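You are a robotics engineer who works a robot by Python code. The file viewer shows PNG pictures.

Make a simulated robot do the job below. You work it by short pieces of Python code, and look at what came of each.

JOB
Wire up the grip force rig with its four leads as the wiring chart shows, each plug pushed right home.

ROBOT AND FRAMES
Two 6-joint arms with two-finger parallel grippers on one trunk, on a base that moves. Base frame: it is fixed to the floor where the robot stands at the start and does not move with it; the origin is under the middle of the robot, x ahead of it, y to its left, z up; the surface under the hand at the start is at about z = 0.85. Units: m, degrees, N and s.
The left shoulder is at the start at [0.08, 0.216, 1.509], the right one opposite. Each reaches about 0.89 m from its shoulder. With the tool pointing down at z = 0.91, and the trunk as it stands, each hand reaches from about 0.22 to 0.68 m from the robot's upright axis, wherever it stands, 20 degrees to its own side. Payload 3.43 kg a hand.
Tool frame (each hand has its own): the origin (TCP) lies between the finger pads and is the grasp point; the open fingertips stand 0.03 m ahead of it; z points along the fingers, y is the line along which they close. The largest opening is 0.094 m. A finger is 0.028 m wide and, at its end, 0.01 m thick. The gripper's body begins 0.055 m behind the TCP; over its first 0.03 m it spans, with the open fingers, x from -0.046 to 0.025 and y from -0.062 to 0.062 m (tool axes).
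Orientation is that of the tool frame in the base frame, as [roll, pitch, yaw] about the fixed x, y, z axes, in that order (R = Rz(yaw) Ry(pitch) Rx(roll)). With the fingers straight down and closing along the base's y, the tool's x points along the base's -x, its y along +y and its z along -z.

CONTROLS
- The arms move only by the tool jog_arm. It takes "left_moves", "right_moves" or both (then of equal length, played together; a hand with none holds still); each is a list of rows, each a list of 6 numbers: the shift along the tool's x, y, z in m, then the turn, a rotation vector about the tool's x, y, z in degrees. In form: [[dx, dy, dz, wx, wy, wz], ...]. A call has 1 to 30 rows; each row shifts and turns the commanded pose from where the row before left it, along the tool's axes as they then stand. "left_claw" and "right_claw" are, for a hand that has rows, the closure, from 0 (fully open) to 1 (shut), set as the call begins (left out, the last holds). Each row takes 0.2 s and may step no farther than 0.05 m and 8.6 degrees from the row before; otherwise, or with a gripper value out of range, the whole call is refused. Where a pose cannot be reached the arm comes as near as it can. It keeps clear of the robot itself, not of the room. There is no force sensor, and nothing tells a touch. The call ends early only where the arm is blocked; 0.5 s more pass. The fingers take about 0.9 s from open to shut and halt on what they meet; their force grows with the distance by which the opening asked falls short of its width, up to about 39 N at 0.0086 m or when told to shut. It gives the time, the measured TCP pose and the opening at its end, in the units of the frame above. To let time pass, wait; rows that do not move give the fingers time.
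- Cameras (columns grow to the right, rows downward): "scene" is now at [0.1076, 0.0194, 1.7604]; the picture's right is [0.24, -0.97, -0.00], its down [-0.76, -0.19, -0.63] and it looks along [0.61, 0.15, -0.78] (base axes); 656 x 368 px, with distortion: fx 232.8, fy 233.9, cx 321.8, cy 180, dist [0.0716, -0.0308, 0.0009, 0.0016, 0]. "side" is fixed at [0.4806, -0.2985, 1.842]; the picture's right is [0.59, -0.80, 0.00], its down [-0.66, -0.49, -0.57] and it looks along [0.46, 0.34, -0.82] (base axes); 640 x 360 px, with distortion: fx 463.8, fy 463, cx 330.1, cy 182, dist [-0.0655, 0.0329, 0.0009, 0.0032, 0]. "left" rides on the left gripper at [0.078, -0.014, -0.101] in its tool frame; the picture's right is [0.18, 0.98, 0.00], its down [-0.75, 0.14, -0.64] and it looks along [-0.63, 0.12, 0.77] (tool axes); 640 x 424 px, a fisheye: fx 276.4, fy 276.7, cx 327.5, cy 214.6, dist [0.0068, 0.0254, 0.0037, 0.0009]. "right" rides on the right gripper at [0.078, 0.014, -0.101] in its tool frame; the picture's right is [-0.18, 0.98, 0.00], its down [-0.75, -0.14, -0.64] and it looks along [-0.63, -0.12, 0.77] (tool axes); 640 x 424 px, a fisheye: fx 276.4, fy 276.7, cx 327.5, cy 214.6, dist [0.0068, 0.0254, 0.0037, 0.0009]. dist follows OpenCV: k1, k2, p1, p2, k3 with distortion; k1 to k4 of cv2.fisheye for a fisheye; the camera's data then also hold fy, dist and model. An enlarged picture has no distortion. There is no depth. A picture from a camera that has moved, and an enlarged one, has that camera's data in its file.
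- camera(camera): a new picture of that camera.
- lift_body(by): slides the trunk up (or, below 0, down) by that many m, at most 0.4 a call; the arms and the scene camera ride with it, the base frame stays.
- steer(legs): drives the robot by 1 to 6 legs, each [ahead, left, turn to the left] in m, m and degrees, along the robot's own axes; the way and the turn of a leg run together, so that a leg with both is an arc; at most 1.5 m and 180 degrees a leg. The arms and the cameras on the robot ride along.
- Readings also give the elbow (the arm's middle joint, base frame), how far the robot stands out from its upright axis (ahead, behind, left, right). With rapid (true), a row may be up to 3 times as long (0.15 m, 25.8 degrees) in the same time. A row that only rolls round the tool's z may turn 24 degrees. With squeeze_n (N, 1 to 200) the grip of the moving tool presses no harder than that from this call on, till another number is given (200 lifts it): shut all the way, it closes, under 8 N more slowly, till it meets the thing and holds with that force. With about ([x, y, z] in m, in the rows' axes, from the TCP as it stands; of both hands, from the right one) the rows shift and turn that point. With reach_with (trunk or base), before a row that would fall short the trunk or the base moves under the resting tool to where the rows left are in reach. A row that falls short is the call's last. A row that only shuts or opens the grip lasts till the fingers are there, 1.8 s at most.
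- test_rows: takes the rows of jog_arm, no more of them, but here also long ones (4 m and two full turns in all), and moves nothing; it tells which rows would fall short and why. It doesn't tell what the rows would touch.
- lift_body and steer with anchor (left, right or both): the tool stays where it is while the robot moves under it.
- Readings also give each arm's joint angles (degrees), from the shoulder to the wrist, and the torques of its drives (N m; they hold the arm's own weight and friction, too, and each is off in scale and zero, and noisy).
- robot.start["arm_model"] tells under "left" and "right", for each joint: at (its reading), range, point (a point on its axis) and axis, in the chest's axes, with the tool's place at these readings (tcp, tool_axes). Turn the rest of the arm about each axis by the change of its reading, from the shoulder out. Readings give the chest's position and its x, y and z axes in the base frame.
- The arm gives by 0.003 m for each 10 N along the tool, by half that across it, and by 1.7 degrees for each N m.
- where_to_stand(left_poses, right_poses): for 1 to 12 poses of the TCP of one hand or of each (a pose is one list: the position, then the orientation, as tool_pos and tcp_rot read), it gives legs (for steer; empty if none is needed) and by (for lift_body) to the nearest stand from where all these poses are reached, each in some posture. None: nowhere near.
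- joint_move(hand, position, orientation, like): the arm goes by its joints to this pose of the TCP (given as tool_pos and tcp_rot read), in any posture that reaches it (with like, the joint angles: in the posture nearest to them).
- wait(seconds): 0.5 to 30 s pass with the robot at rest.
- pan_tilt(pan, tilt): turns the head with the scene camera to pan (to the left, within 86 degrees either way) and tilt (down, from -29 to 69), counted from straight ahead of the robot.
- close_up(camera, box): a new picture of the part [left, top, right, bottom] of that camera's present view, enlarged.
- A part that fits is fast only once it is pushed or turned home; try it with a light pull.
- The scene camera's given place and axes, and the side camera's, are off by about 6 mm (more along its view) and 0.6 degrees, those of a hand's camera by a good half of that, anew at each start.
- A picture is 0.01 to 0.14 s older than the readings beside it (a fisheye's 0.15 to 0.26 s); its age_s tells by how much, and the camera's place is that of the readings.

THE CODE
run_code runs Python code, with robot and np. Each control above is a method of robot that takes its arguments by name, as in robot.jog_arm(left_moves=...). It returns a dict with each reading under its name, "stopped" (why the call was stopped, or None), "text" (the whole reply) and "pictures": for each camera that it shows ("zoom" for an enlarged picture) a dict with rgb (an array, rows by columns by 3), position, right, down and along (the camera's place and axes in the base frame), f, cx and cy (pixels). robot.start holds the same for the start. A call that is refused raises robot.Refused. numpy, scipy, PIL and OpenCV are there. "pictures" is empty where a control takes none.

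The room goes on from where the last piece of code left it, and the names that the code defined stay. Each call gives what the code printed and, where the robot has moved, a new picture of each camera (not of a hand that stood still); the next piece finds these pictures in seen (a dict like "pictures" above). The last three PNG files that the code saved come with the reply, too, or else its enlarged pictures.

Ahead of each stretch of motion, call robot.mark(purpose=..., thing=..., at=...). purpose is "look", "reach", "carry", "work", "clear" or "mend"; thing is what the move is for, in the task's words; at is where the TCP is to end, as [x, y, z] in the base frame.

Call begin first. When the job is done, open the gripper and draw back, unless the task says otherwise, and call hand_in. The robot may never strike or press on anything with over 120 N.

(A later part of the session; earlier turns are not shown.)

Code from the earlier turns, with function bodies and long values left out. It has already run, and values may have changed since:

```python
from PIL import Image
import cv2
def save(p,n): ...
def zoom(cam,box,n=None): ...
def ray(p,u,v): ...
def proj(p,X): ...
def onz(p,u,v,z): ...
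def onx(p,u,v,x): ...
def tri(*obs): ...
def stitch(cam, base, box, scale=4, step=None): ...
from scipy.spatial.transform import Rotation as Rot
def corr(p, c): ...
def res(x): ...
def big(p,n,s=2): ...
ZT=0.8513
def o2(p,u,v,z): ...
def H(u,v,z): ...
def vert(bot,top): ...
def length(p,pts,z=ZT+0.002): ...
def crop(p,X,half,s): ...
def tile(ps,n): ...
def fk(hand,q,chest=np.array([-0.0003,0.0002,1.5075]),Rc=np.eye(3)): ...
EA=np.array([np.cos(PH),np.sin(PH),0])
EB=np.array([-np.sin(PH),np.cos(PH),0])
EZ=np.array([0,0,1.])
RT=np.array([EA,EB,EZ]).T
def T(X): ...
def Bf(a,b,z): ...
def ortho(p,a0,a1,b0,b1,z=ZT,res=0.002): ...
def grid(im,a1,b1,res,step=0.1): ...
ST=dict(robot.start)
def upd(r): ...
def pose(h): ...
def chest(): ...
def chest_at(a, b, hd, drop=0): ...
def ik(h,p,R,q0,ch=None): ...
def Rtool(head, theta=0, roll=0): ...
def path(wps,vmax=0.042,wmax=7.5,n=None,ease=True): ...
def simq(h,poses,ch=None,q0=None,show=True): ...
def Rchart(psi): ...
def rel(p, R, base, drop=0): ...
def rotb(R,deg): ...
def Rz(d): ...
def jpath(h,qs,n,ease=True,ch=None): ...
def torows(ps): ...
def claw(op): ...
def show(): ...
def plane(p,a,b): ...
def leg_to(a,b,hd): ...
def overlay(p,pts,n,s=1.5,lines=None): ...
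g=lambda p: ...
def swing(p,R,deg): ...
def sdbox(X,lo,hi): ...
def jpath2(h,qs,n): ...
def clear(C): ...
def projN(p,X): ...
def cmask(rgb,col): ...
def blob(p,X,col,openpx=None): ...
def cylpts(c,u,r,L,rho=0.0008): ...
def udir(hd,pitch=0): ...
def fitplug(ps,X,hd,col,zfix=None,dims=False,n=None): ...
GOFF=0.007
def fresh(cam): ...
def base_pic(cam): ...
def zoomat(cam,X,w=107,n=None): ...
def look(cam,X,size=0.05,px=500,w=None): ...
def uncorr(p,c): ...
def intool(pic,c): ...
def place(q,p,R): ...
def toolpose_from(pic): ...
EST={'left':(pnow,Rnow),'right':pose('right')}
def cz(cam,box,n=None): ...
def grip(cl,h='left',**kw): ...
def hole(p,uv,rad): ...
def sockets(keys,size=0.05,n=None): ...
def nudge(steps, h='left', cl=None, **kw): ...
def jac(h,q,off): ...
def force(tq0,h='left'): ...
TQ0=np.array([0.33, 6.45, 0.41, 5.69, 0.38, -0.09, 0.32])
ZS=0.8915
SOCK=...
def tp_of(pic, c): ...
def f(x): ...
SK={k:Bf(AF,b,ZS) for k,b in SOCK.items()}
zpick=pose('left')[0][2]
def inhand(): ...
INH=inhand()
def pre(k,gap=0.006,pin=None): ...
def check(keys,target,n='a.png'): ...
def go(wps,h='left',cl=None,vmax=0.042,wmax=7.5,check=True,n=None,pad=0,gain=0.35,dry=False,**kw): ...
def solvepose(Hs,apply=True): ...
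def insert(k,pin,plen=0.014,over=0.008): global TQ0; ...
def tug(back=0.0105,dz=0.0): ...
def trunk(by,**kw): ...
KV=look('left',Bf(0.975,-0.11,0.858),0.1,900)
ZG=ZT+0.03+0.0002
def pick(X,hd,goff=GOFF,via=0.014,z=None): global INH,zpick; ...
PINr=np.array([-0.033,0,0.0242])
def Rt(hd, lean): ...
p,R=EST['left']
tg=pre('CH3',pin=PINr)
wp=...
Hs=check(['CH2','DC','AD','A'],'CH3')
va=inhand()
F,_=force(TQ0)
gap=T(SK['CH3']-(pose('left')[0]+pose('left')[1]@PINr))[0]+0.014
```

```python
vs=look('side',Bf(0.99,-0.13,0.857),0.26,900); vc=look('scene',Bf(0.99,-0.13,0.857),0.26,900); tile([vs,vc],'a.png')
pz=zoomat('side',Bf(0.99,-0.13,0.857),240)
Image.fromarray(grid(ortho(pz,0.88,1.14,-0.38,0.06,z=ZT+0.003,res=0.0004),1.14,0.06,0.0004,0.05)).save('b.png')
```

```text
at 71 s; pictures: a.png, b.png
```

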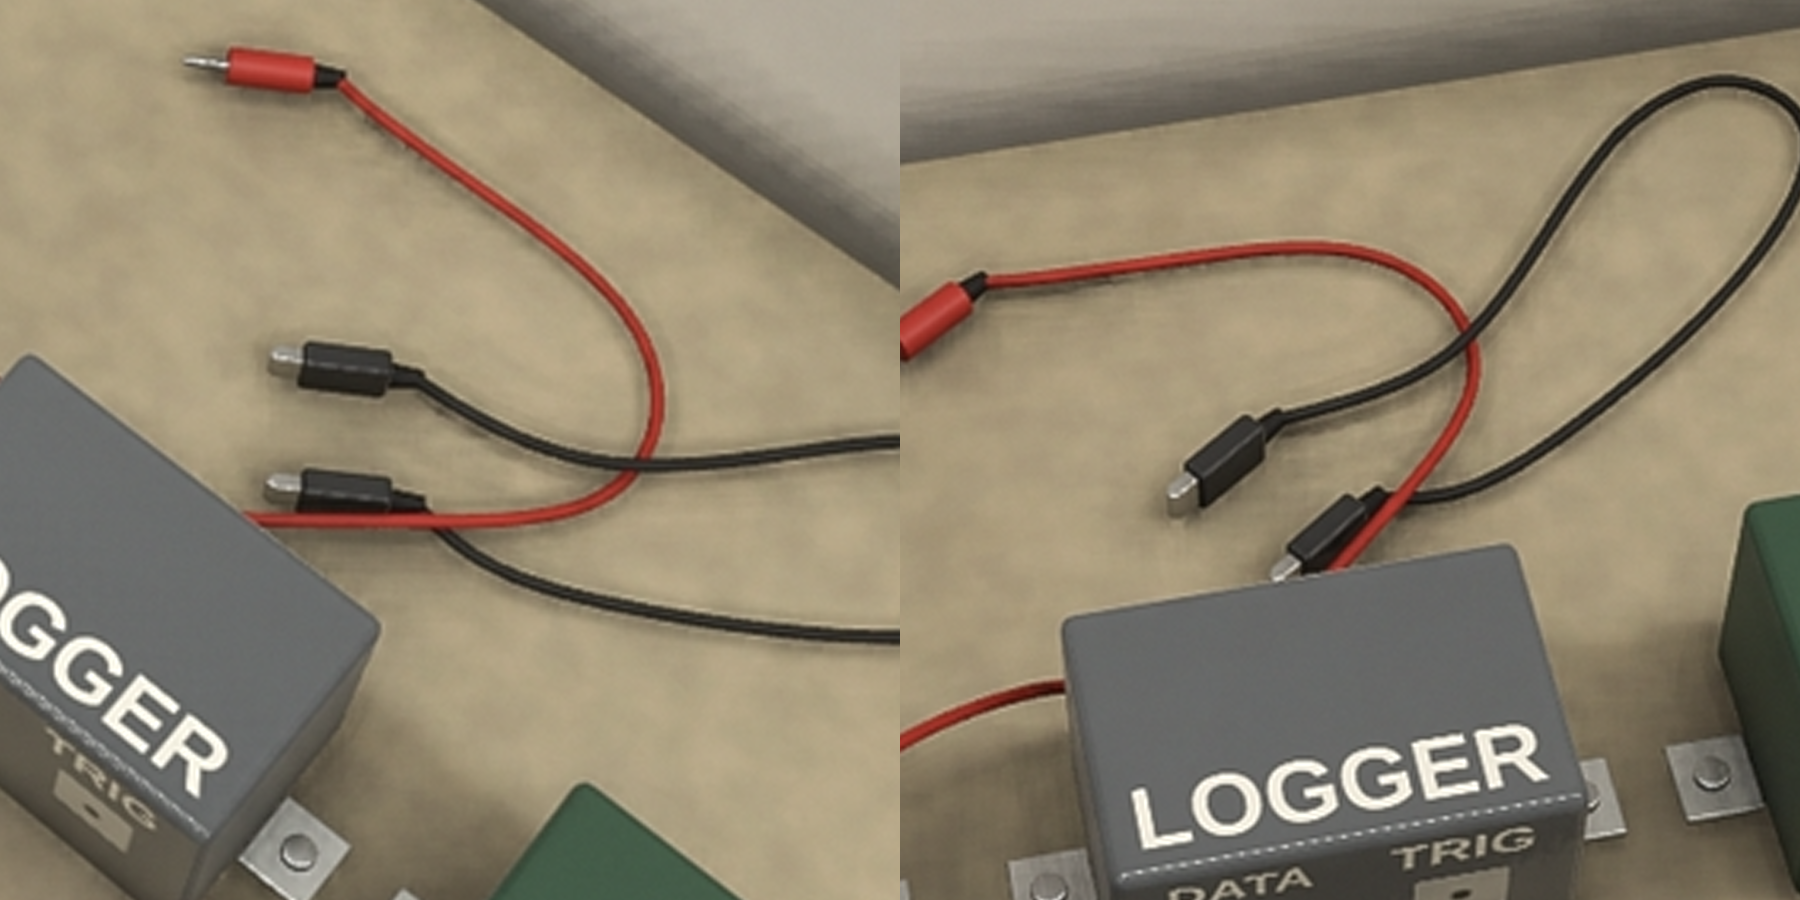

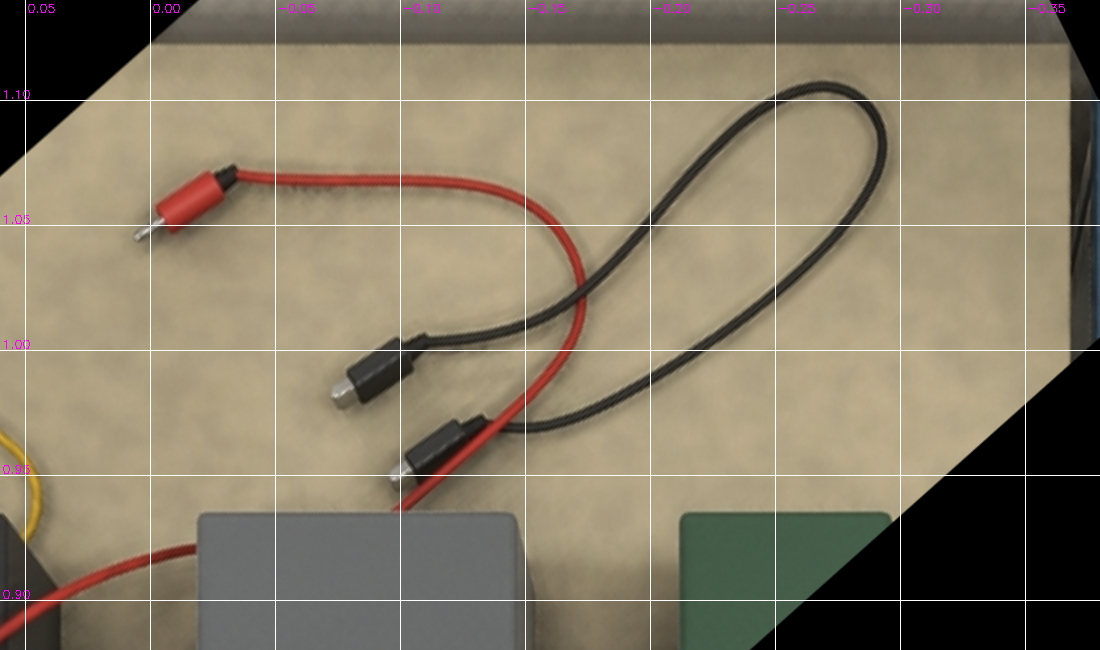

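```python
def boxpts(c,hd,L,W,Hh,roll=0,pitch=0):
    Rm=RT@Rot.from_euler('z',hd,degrees=True).as_matrix()@Rot.from_euler('y',-pitch,degrees=True).as_matrix()@Rot.from_euler('x',roll,degrees=True).as_matrix()
    return np.array([c+Rm@np.array([x*L/2,y*W/2,z*Hh/2]) for x in(-1,1) for y in(-1,1) for z in(-1,1)]),Rm
EDG=[(i,j) for i in range(8) for j in range(i) if bin(i^j).count('1')==1]
KL,KW,KT,SL,SW,STk=0.025,0.016,0.008,0.010,0.012,0.0045
def drawk(p,c,hd,roll,pitch=0):
    im=p['rgb'].copy(); B,Rm=boxpts(c,hd,KL,KW,KT,roll,pitch); S,_=boxpts(c+Rm[:,0]*(KL+SL)/2,hd,SL,SW,STk,roll,pitch)
    for Q,col in((B,(0,255,0)),(S,(255,0,255))):
        uv=np.round(projN(p,Q)*16).astype(int)
        for i,j in EDG: cv2.line(im,tuple(map(int,uv[i])),tuple(map(int,uv[j])),col,1,cv2.LINE_AA,4)
    return dict(rgb=im)
Xk=Bf(0.9905,-0.0915,ZT+0.008); hk=125.5
vs=look('side',Xk,0.06,700); vc=look('scene',Xk,0.06,700)
tile([drawk(vs,Xk,hk,90),drawk(vc,Xk,hk,90)],'a.png')
tile([drawk(KV,Xk,hk,90)],'b.png')
```

```text
at 71 s; pictures: a.png, b.png
```

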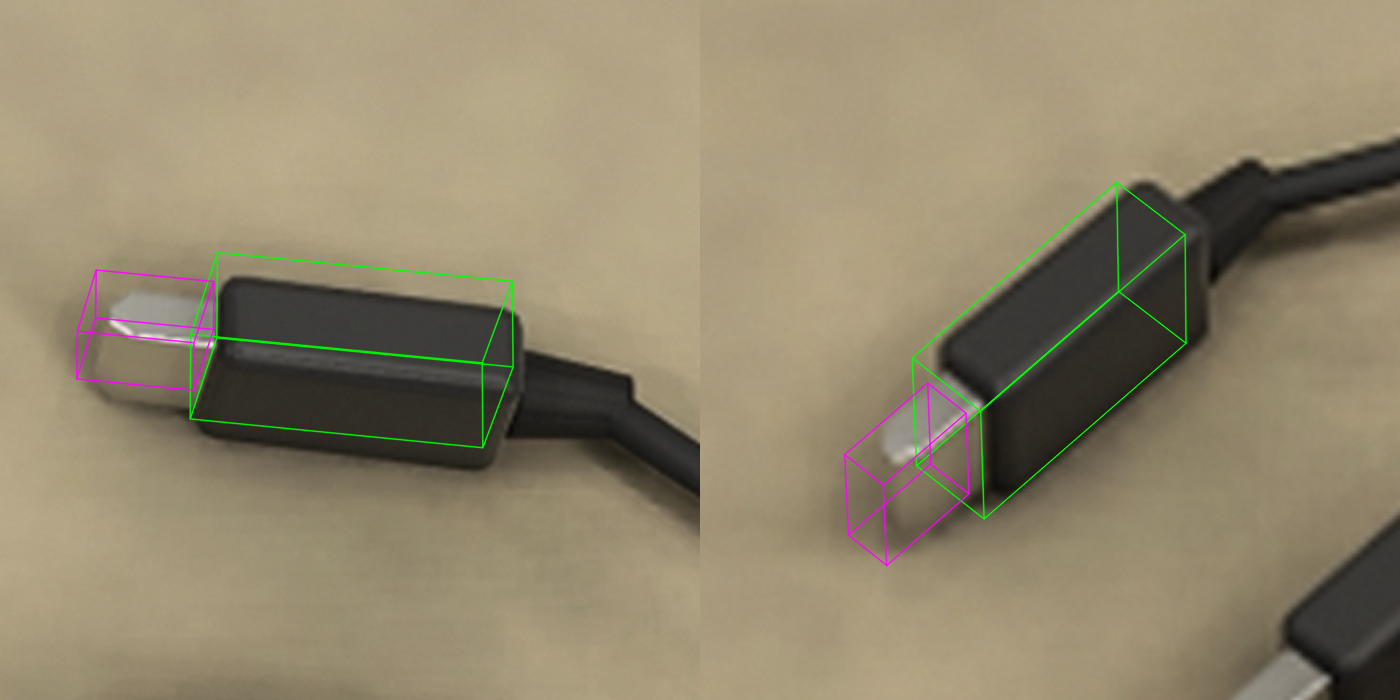

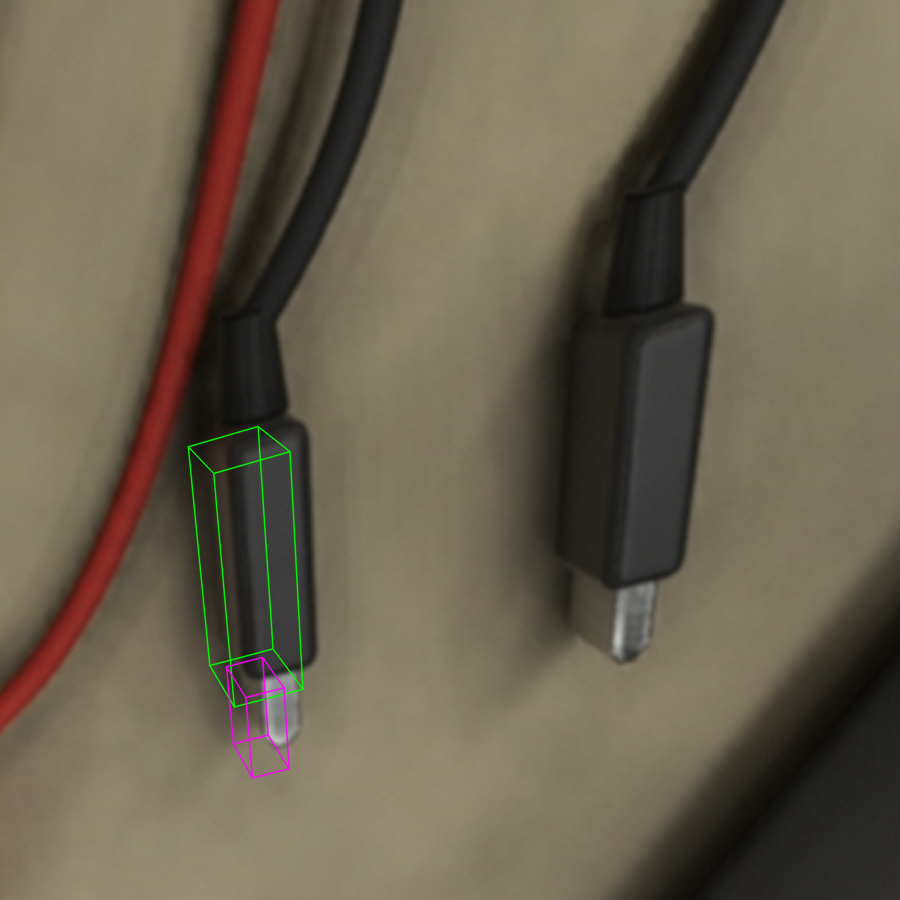

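```python
KL,KW,KT,SL=0.026,0.015,0.008,0.009
p,R=EST['left']
robot.mark(purpose='clear',thing='red plug in AMPLIFIER CH3',at=(p+Bf(-0.003,0,0.05)).tolist())
grip(claw(0.028))
Xk=Bf(0.9899,-0.0938,ZT+0.0075); hk=125.5; far=udir(hk-90)
tg=Xk-GOFF*udir(hk)+0.010*far; tg[2]=ZG
robot.mark(purpose='reach',thing='black lead, first plug',at=tg.tolist())
wp=[(p+Bf(-0.001,0,0.04),Rt(0,3)),(Bf(0.835,0.14,0.99),Rt(20,12)),(Bf(0.93,0.02,0.99),Rt(75,5)),(tg+Bf(-0.012,0.015,0.075),Rtool(115)),(tg+[0,0,0.035],Rtool(hk))]
go(wp,wmax=8.2,cl=claw(0.034))
v1=look('left',Xk,0.07,800); vs=look('side',SK['CH3']-0.015*EA,0.2,800); tile([drawk(v1,Xk,hk,90),vs],'a.png')
```

```text
open 0.0285 at [0.8055 0.1631 0.9152] t 71.4
left rows 19 max err 0.0000 min margin 2.4 end q [ -4.  44.   0.  41.   0. -85. 154.] max dq [ 2.  4.  0. 10.  1.  7. 10.]
at [ 1.0026 -0.0942  0.9169] err mm [ 0.5 -0.5  0.4] [ 0.34 -0.13 -0.15] open 0.0342 chest z 1.4206 t 75.8
at 76 s; pictures: scene, left, side, a.png
```

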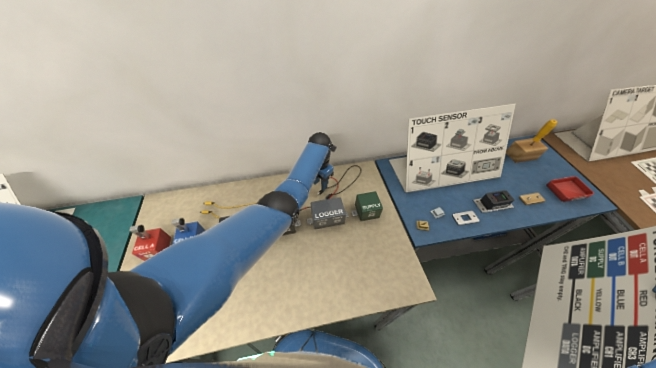

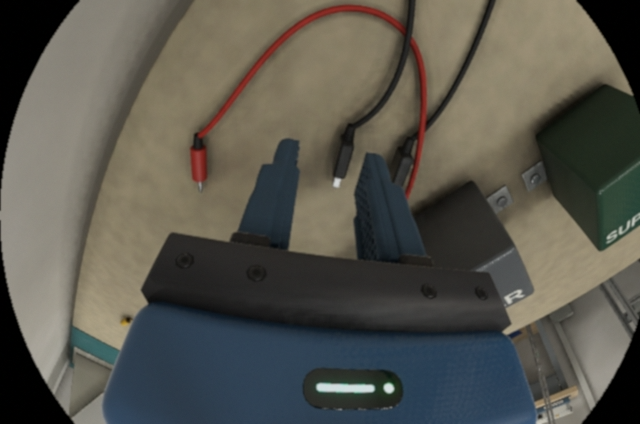

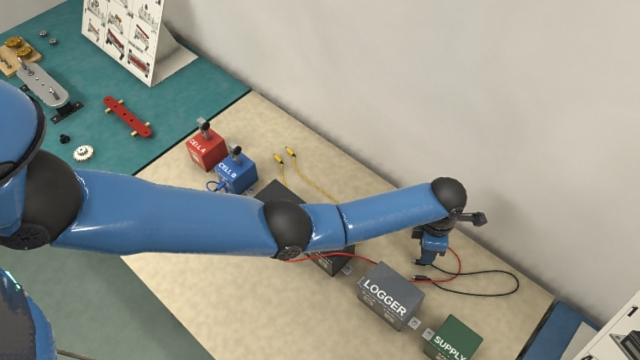

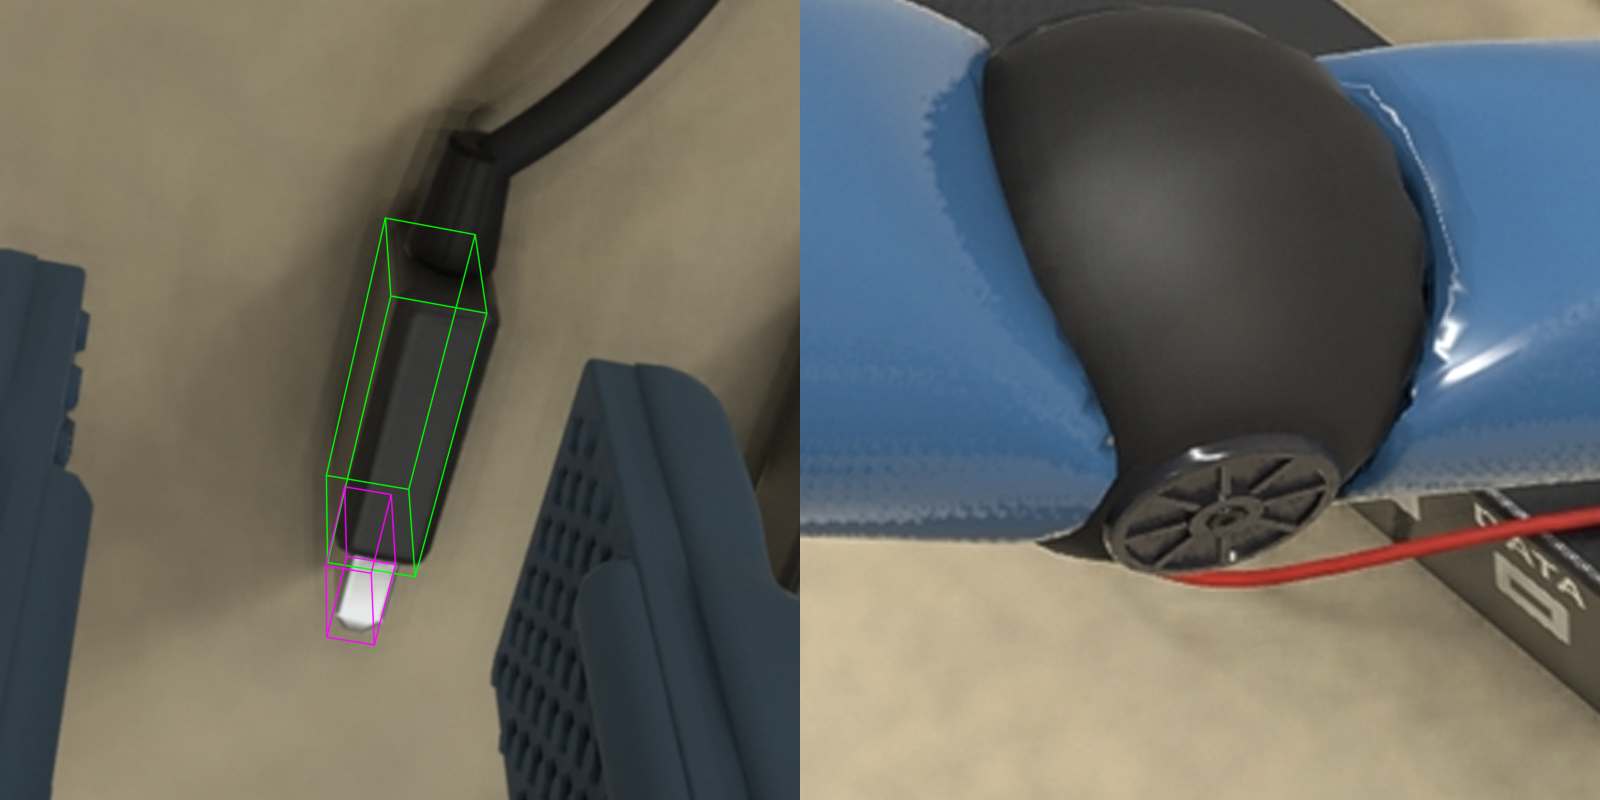

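```python
Xk=Xk-0.0009*far-0.0009*udir(hk)
t0=Xk-0.003*udir(hk)+0.010*far; t0[2]=ZG+0.008
robot.mark(purpose='work',thing='black plug, tipped flat to match its slot',at=(t0+0.014*far+0.003*EZ).tolist())
p,R=EST['left']; d=t0-p
nudge([np.r_[d[:2],d[2]*0.45],d[2]*0.4*EZ,d[2]*0.15*EZ,0.003*far,0.003*far+0.0015*EZ,0.003*far+0.0012*EZ,0.003*far+0.0003*EZ,0.002*far])
Xf=Xk+0.0115*far; Xf[2]=ZT+0.004
v1=look('left',Xf,0.07,800); vs=look('side',Xf,0.12,800); tile([drawk(v1,Xf,hk,0),vs],'a.png')
```

```text
at [ 1.0118 -0.0833  0.8921] err mm [ 0.8  0.3 -0.4] [ 0.16 -0.   -0.2 ] open 0.0342 tq [1.22, 16.93, 0.63, 5.37, 0.15, -0.12, 0.24] t 77.8
at 78 s; pictures: scene, left, side, a.png
```

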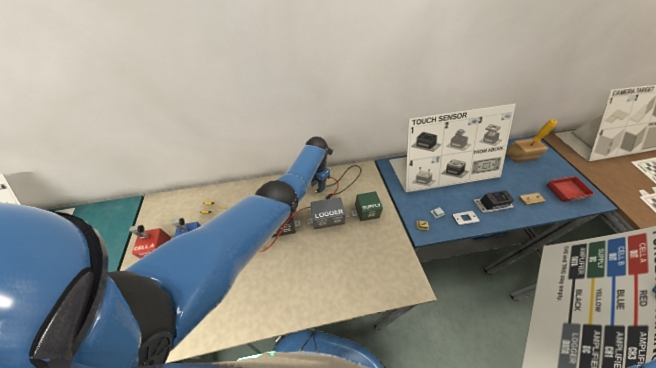

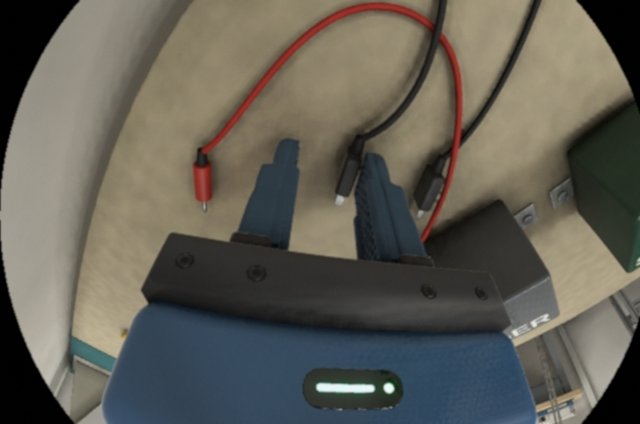

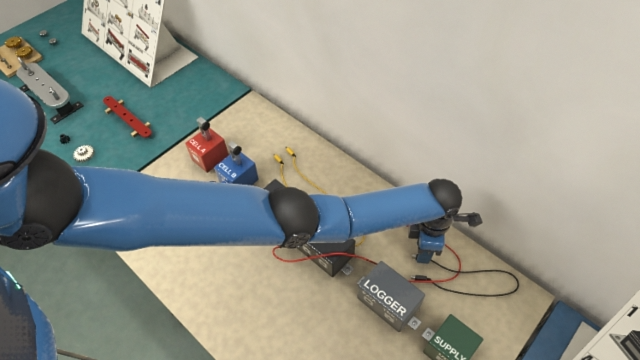

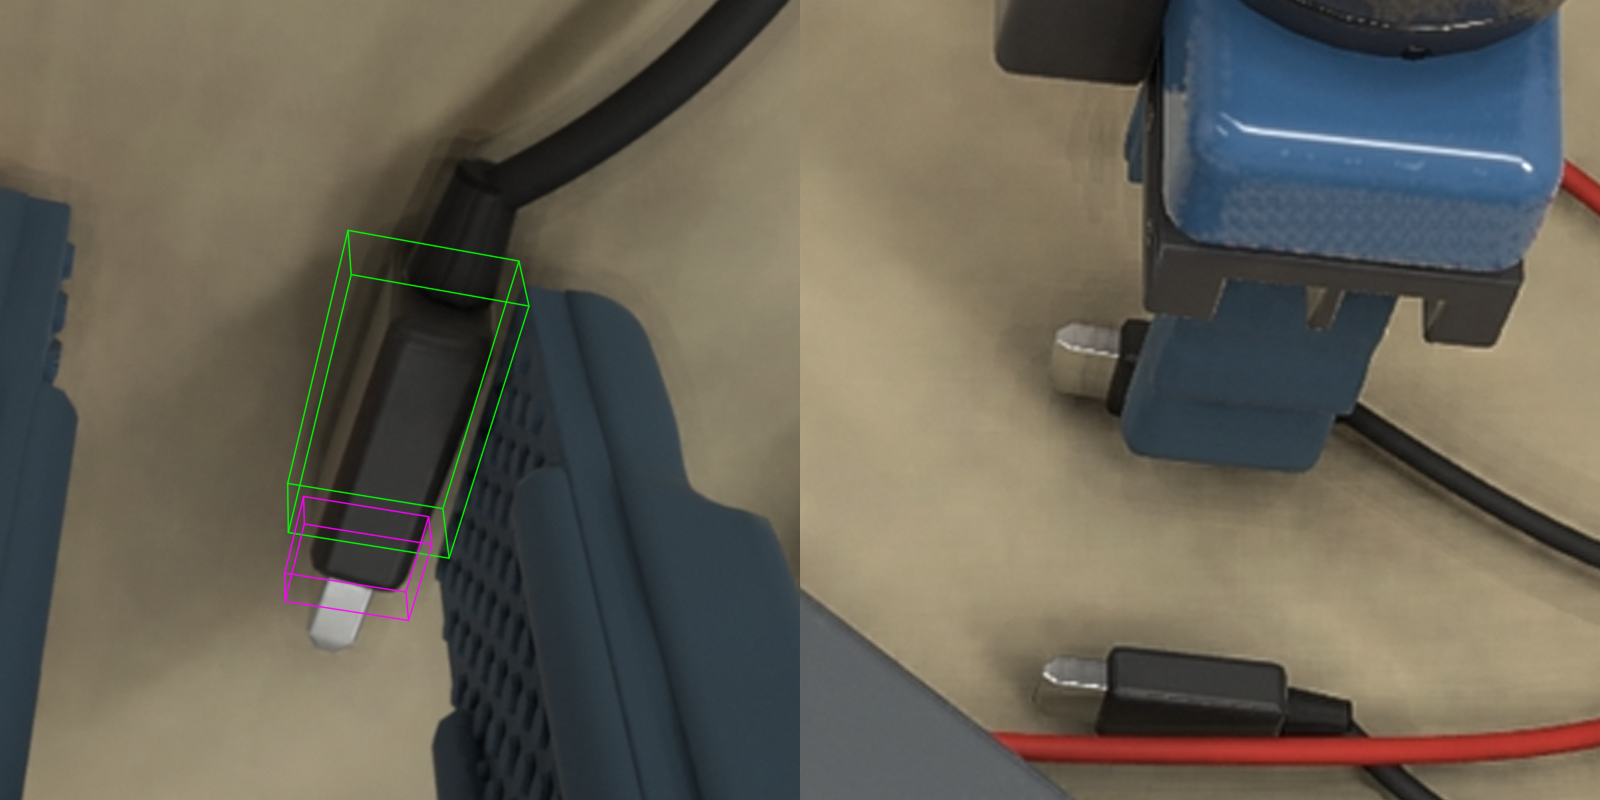

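```python
z=ZT+0.015
f1,f2,r1_,r2_=[T(onz(v1,u,v,z)) for u,v in [(324,580),(404,594),(397,312),(491,326)]]
fc,rc=(f1+f2)/2,(r1_+r2_)/2; hk=np.degrees(np.arctan2(*(fc-rc)[[1,0]])); Xk=Bf(*((fc+rc)/2)); Xk[2]=ZT+0.0075; print(T(Xk),hk,np.linalg.norm(fc-rc))
lg1=look('left',Bf(0.89,-0.12,0.925),0.12,800); ls1=look('side',Bf(0.89,-0.12,0.925),0.12,800)
cs=[Bf(0.9016,-0.1515,0.925),Bf(0.8256,-0.1515,0.925),Bf(0.9016,-0.1515,ZT)]
overlay(lg1,cs,'b.png',1); overlay(ls1,cs,'c.png',1)
tile([drawk(v1,Xk,hk,90)],'a.png')
KOFF=np.array([-0.004,0,0.0325])
q0=ST['left_joint angles']
for hd in(115,125,135):
    for ro in(-50,50):
        R=Rtool(hd,0,ro); c=Bf(0.885,-0.10,0.925+0.009); p=c-R@KOFF
        q,e,m=ik('left',p,R,q0); print(hd,ro,'wrist',T(p-0.205*R[:,2]),np.round(q),round(e,4),round(m))
    p=Bf(0.885,-0.095,0.955); q,e,m=ik('left',p,Rtool(hd),q0); print(' top-down',np.round(q),round(m))
```

```text
[ 1.     -0.0886  0.8588] 124.82985853379114 0.026761967829384843
115 -50 wrist [ 0.7218 -0.1805  1.0867] [-33.  14.   0.  85. -49. -90. 169.] 0.0 3
115 50 wrist [ 1.0516 -0.0267  1.0867] [   4.   55.    0.   12.   35. -103.  133.] 0.0323 10
 top-down [ -11.   23.    0.   84.    0. -107.  151.] 8
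125 -50 wrist [ 0.7383 -0.2076  1.0867] [-33.  19.   0.  77. -50. -96. 177.] 0.0 -5
125 50 wrist [1.0363 0.0011 1.0867] [   6.   44.    0.   34.   41. -108.  146.] 0.0 7
 top-down [ -11.   23.    0.   84.    0. -107.  161.] 8
135 -50 wrist [ 0.7592 -0.2315  1.0867] [ -32.   25.    0.   68.  -50. -101.  185.] 0.0 -13
135 50 wrist [1.0165 0.0258 1.0867] [   8.   36.    0.   49.   45. -108.  158.] 0.0 7
 top-down [ -11.   23.    0.   84.    0. -107.  171.] 1
at 78 s; pictures: b.png, c.png, a.png
```

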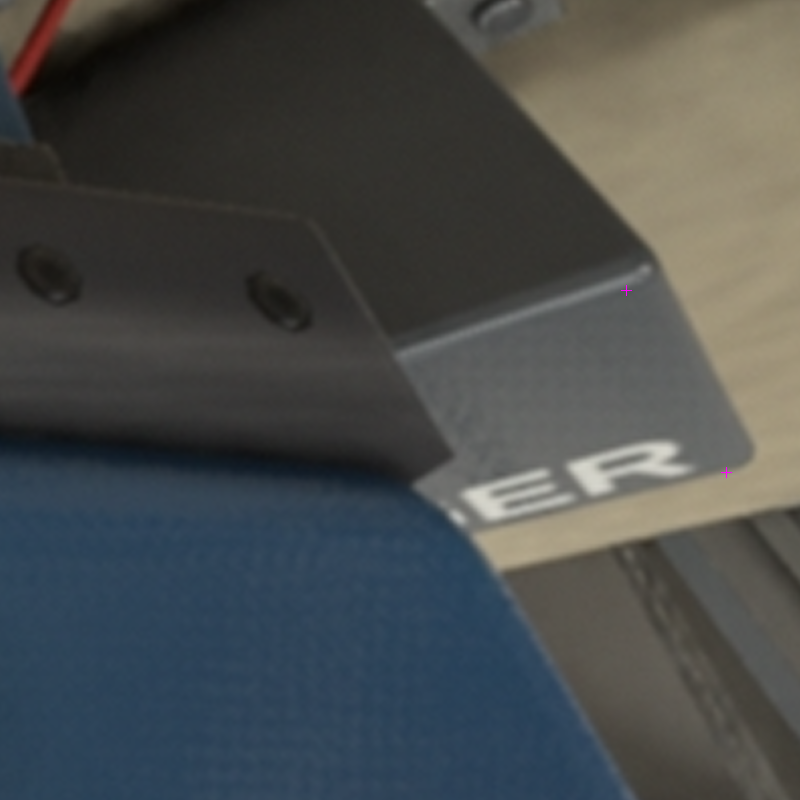

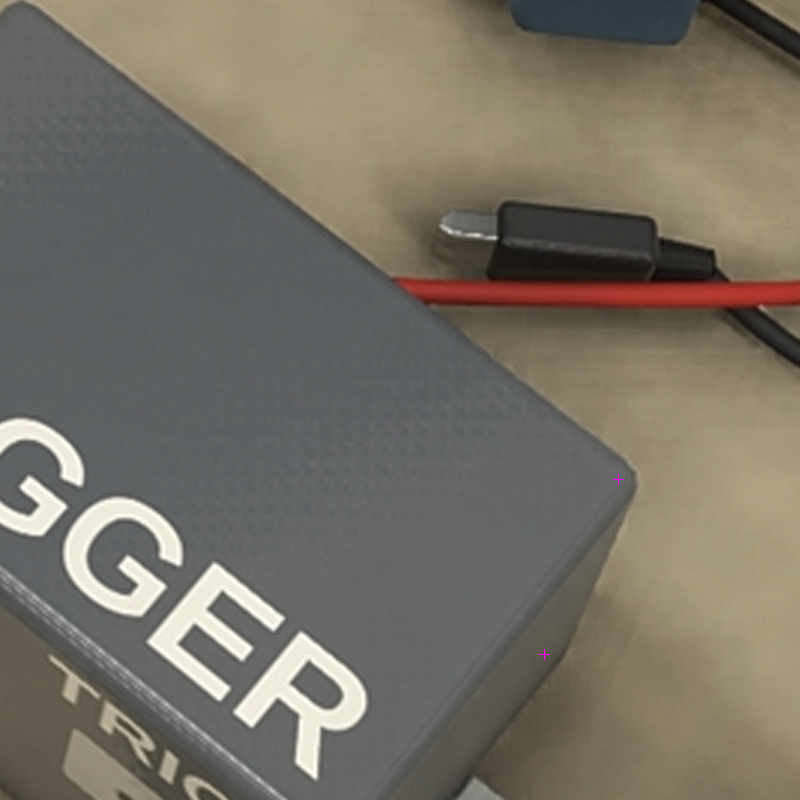

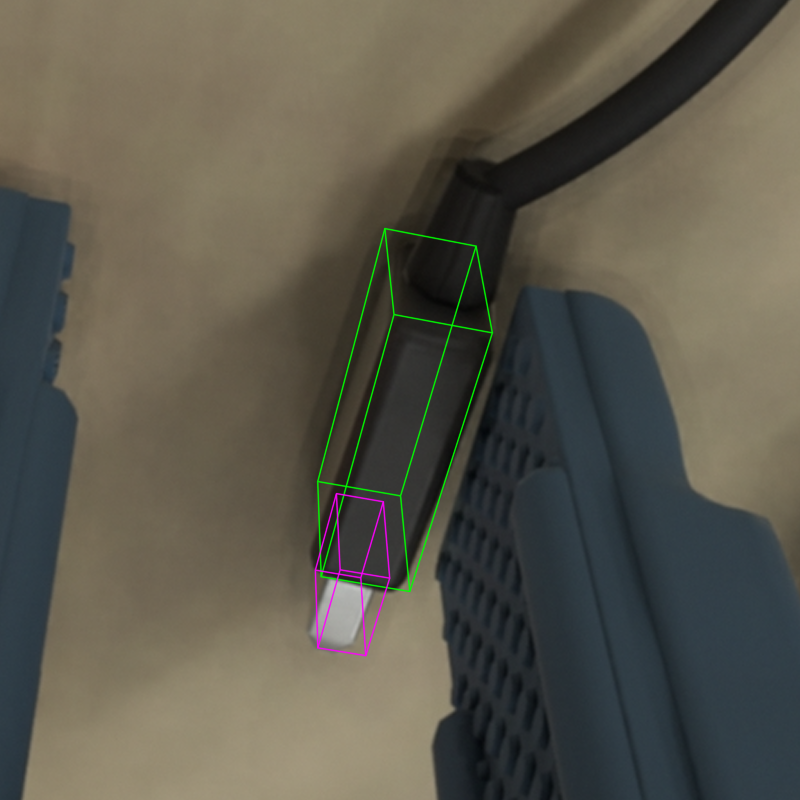

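```python
Xl=Bf(0.84,-0.128,0.926)
a=look('left',Xl,0.06,700); b=look('side',Xl,0.05,700); tile([a,b],'a.png'); LA,LB=a,b
```

```text
at 78 s; pictures: a.png
```

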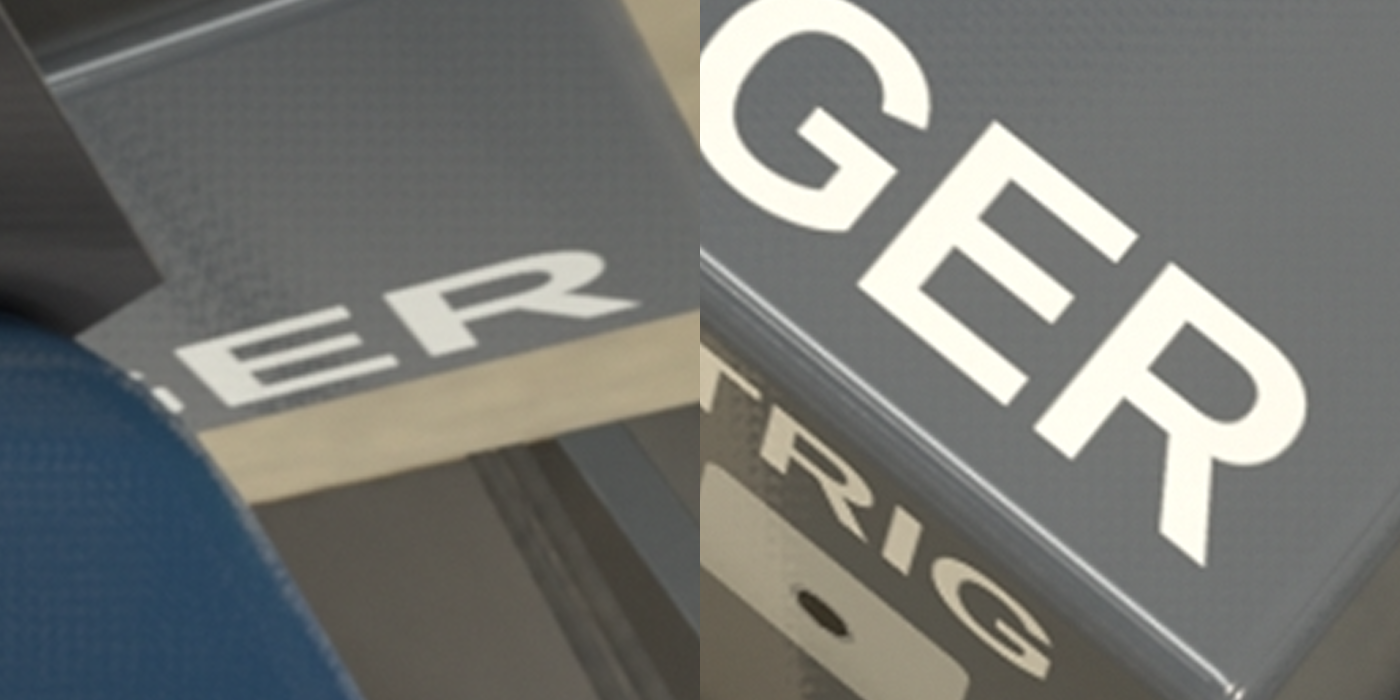

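```python
for ua,ub in [((175,349),(294,120)),((227,407),(157,285)),((384,296),(472,262)),((433,358),(333,430)),((642,305),(503,568))]:
    X,e=tri((LA,*ua),(LB,*ub)); print(T(X),e)
print('trig via side at ZS',T(onz(LB,124,615,ZS)),SOCK['TRIG'])
hk=125.0; tg=Xk-0.003*udir(hk); tg[2]=ZG+0.008
robot.mark(purpose='reach',thing='black lead, first plug',at=tg.tolist())
p,R=EST['left']; d=tg-p; print(T(d))
nudge([d*0.5,d*0.5],cl=claw(0.026))
grip(1.0); INH=inhand(); save(INH,'a.png'); zpick=pose('left')[0][2]
```

```text
[ 0.8507 -0.1159  0.9262] [0.0012, 0.0012]
[ 0.8344 -0.1158  0.9264] [0.001, 0.001]
[ 0.8508 -0.1317  0.9263] [0.0011, 0.0011]
[ 0.8343 -0.1318  0.9265] [0.0011, 0.0011]
[ 0.8344 -0.1468  0.9264] [0.0012, 0.0012]
trig via side at ZS [ 0.8255 -0.123   0.8915] -0.12360000000000004
[-0.0093 -0.0075 -0.003 ]
at [ 1.0034 -0.091   0.8891] err mm [ 1.7  0.  -0.4] [-0.26  0.07 -0.3 ] open 0.0262 tq [1.2, 16.52, 0.46, 4.89, 0.3, -0.17, 0.17] t 79.0
open 0.008 at [ 1.0032 -0.0908  0.8896] t 79.8
at 80 s; pictures: scene, left, side, a.png
```

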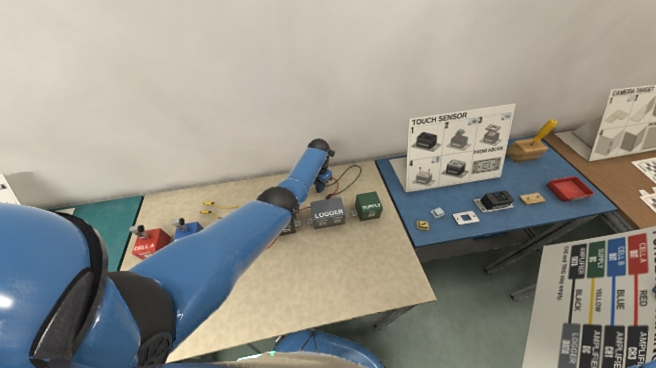

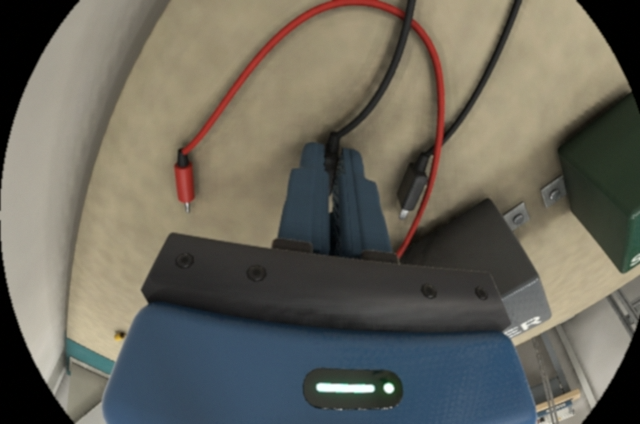

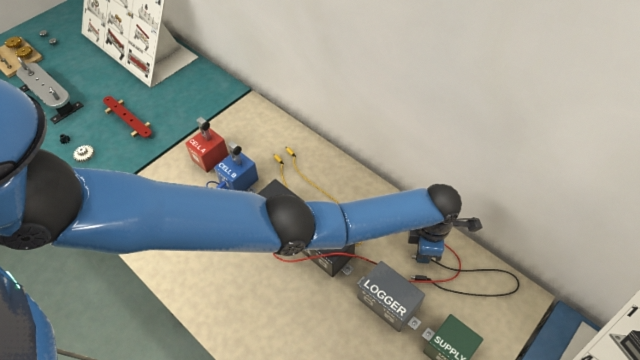

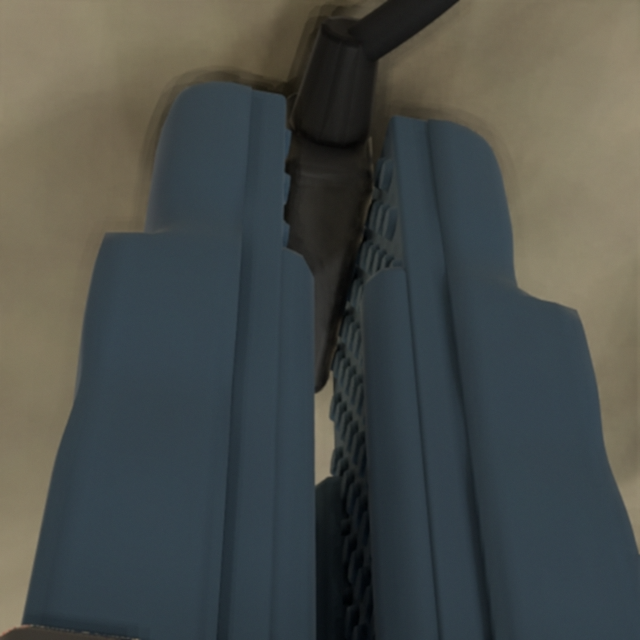

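```python
ZL=0.9263
KOFF=np.array([-0.003,0,0.0331])
hs=110; Rs_=Rtool(hs,0,-45); cS=Bf(0.884,-0.129,ZL+0.0090); pS=cS-Rs_@KOFF
q,e,m=ik('left',pS,Rs_,ST['left_joint angles']); print(np.round(q),e,m)
robot.mark(purpose='reach',thing='black lead, first plug',at=(EST['left'][0]+0.0025*EZ).tolist())
grip(claw(0.016)); nudge([0.0025*EZ]); grip(1.0)
old=INH; INH=inhand(); tile([old,INH],'a.png')
p,R=EST['left']
wpS=[(p+[0,0,0.05],Rtool(123,0,-4)),(Bf(0.955,-0.11,0.985),Rtool(117,0,-22)),(pS+Bf(0.005,0,0.028),Rtool(111,0,-42)),(pS+[0,0,0.008],Rs_)]
ps=go(wpS,vmax=0.028,wmax=6,dry=True)
```

```text
[-33.  15.   0.  85. -44. -89. 164.] 3.259193329704399e-09 8.330505540241631
open 0.0161 at [ 1.0033 -0.09    0.8895] t 80.6
at [ 1.0027 -0.0908  0.8921] err mm [1.  0.3 0.1] [-0.26  0.07 -0.3 ] open 0.0161 tq [0.56, 16.51, 0.37, 5.21, 0.23, -0.12, 0.26] t 81.1
open 0.0079 at [ 1.0013 -0.0905  0.8919] t 81.9
left rows 12 max err 0.0000 min margin 9.3 end q [-33.  16.   0.  87. -44. -90. 163.] max dq [5. 4. 0. 8. 5. 5. 2.]
at 82 s; pictures: scene, side, a.png
```

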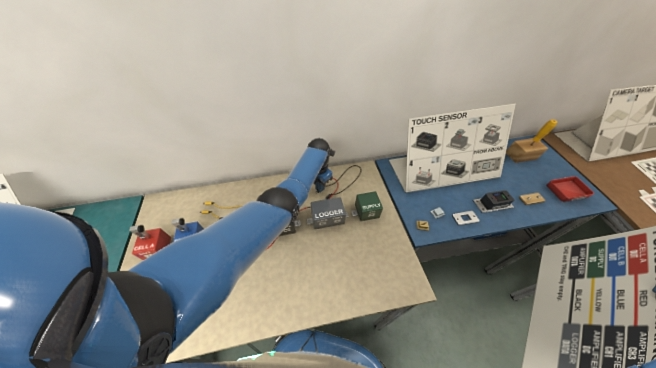

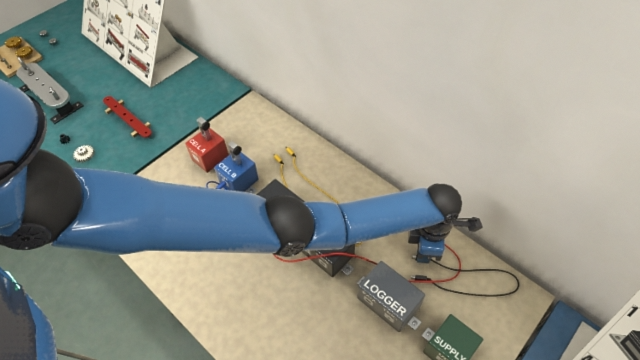

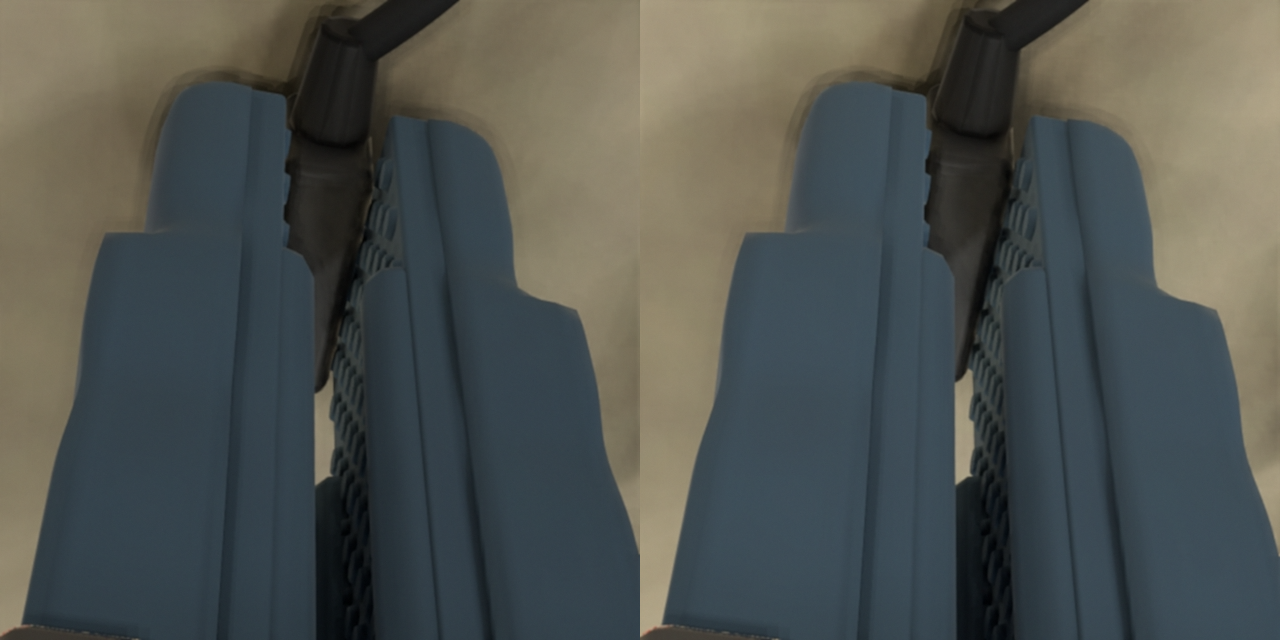

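```python
robot.mark(purpose='carry',thing='black plug, to be laid flat on the logger for a new grip',at=pS.tolist())
go(wpS,vmax=0.028,wmax=6)
p,R=EST['left']; c=p+R@KOFF
v1=look('left',c,0.1,700); vs=look('side',c+Bf(0.05,-0.04,-0.03),0.3,700); vc=look('scene',c+Bf(0.05,-0.04,-0.03),0.3,700); tile([drawk(v1,c,hs,45),vs,vc],'a.png')
```

```text
left rows 12 max err 0.0000 min margin 9.3 end q [-33.  16.   0.  87. -44. -90. 163.] max dq [5. 4. 0. 8. 5. 5. 2.]
at [ 0.8636 -0.1411  0.9674] err mm [ 0.6 -1.3  0.7] [-0.28 -0.1  -0.05] open 0.0079 chest z 1.4206 t 84.9
at 85 s; pictures: scene, left, side
```

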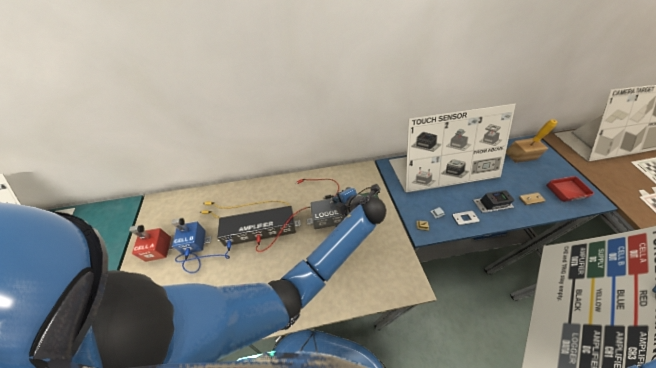

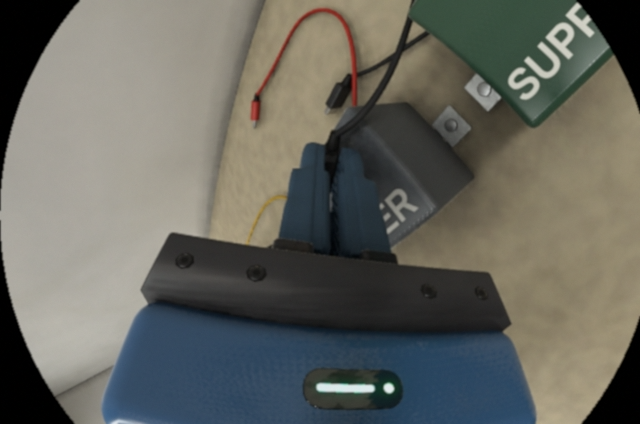

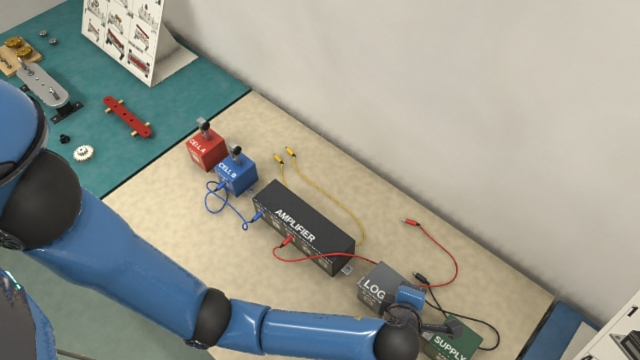

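View /workdir/runs/start0/a.png

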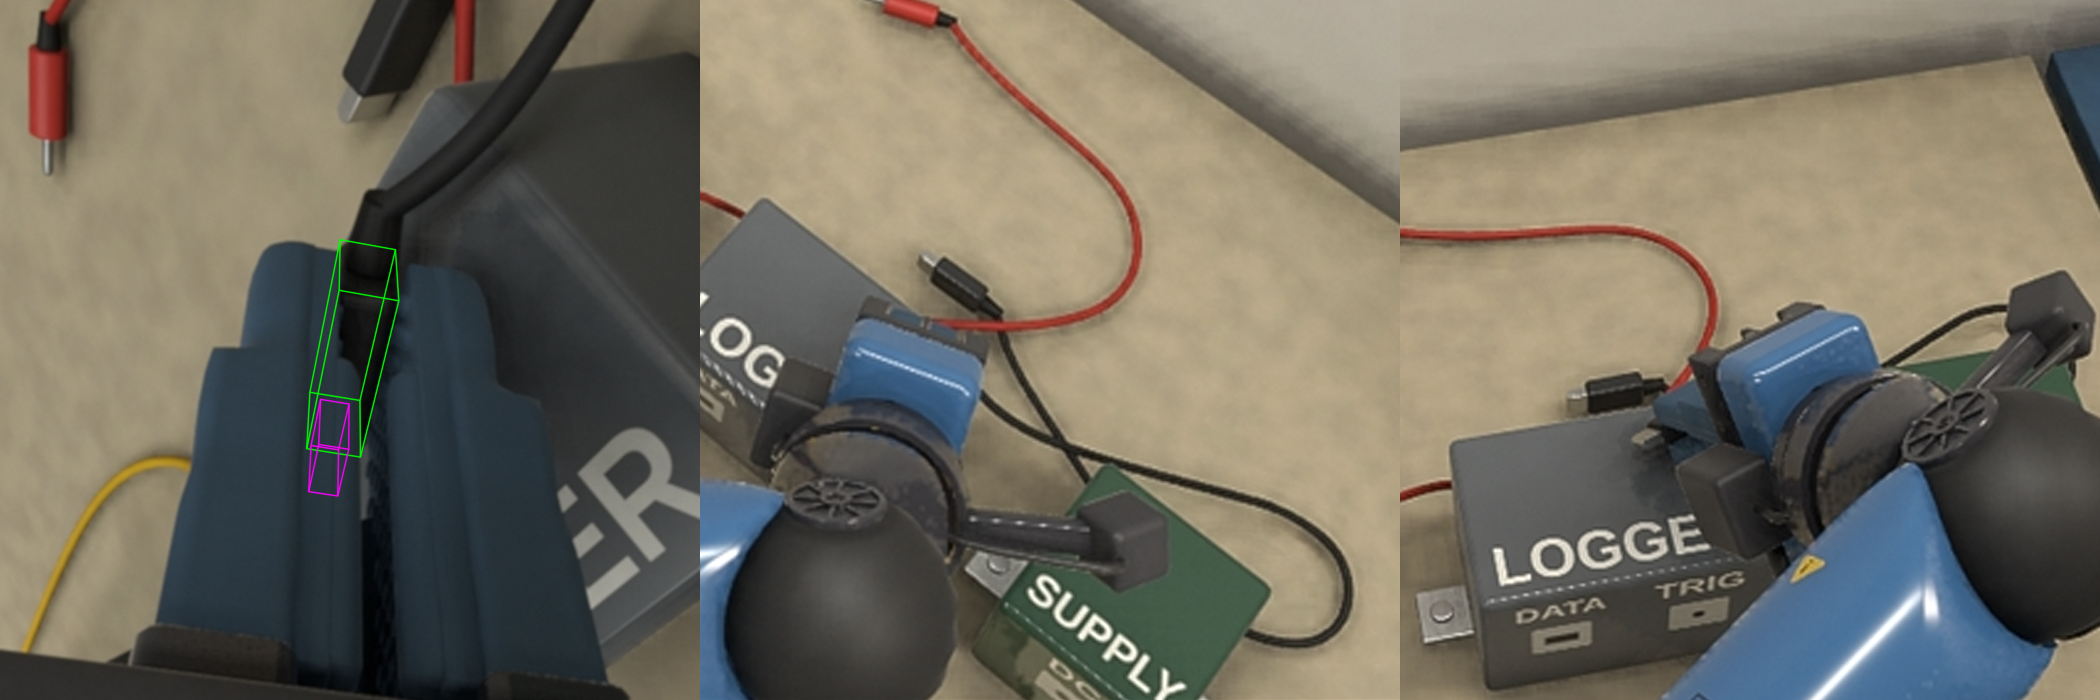

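```python
TQ0=np.array(ST['left_joint torques'])
nudge([-0.005*EZ,-0.003*EZ]); print(force(TQ0))
p,R=EST['left']; c=p+R@KOFF
a=look('left',c,0.06,600); b=look('scene',c,0.08,600)
robot.mark(purpose='clear',thing='black plug on the logger',at=(p+0.02*udir(hs+90)+0.01*EZ).tolist())
grip(claw(0.013)); print(force(TQ0))
a2=look('left',c,0.06,600); b2=look('scene',c,0.08,600)
Image.fromarray(np.vstack([np.hstack([a['rgb'][:599,:599],b['rgb'][:599,:599]]),np.hstack([a2['rgb'][:599,:599],b2['rgb'][:599,:599]])])).save('a.png')
```

```text
at [ 0.8636 -0.1398  0.9585] err mm [ 0.3  0.5 -0.4] [-0.18 -0.07 -0.03] open 0.0079 tq [1.04, 10.11, 0.55, 6.06, -0.93, 0.11, 0.23] t 85.9
(array([ 0.9,  0.2, -1.5]), array([ 0.13, -0.28,  0.47,  0.03,  0.  ,  0.01]))
open 0.0127 at [ 0.8637 -0.1401  0.958 ] t 87.1
(array([ 0.2, -0.3, -1. ]), array([ 0.15, -0.46,  0.63,  0.03,  0.01,  0.06]))
at 87 s; pictures: scene, left, side, a.png
```

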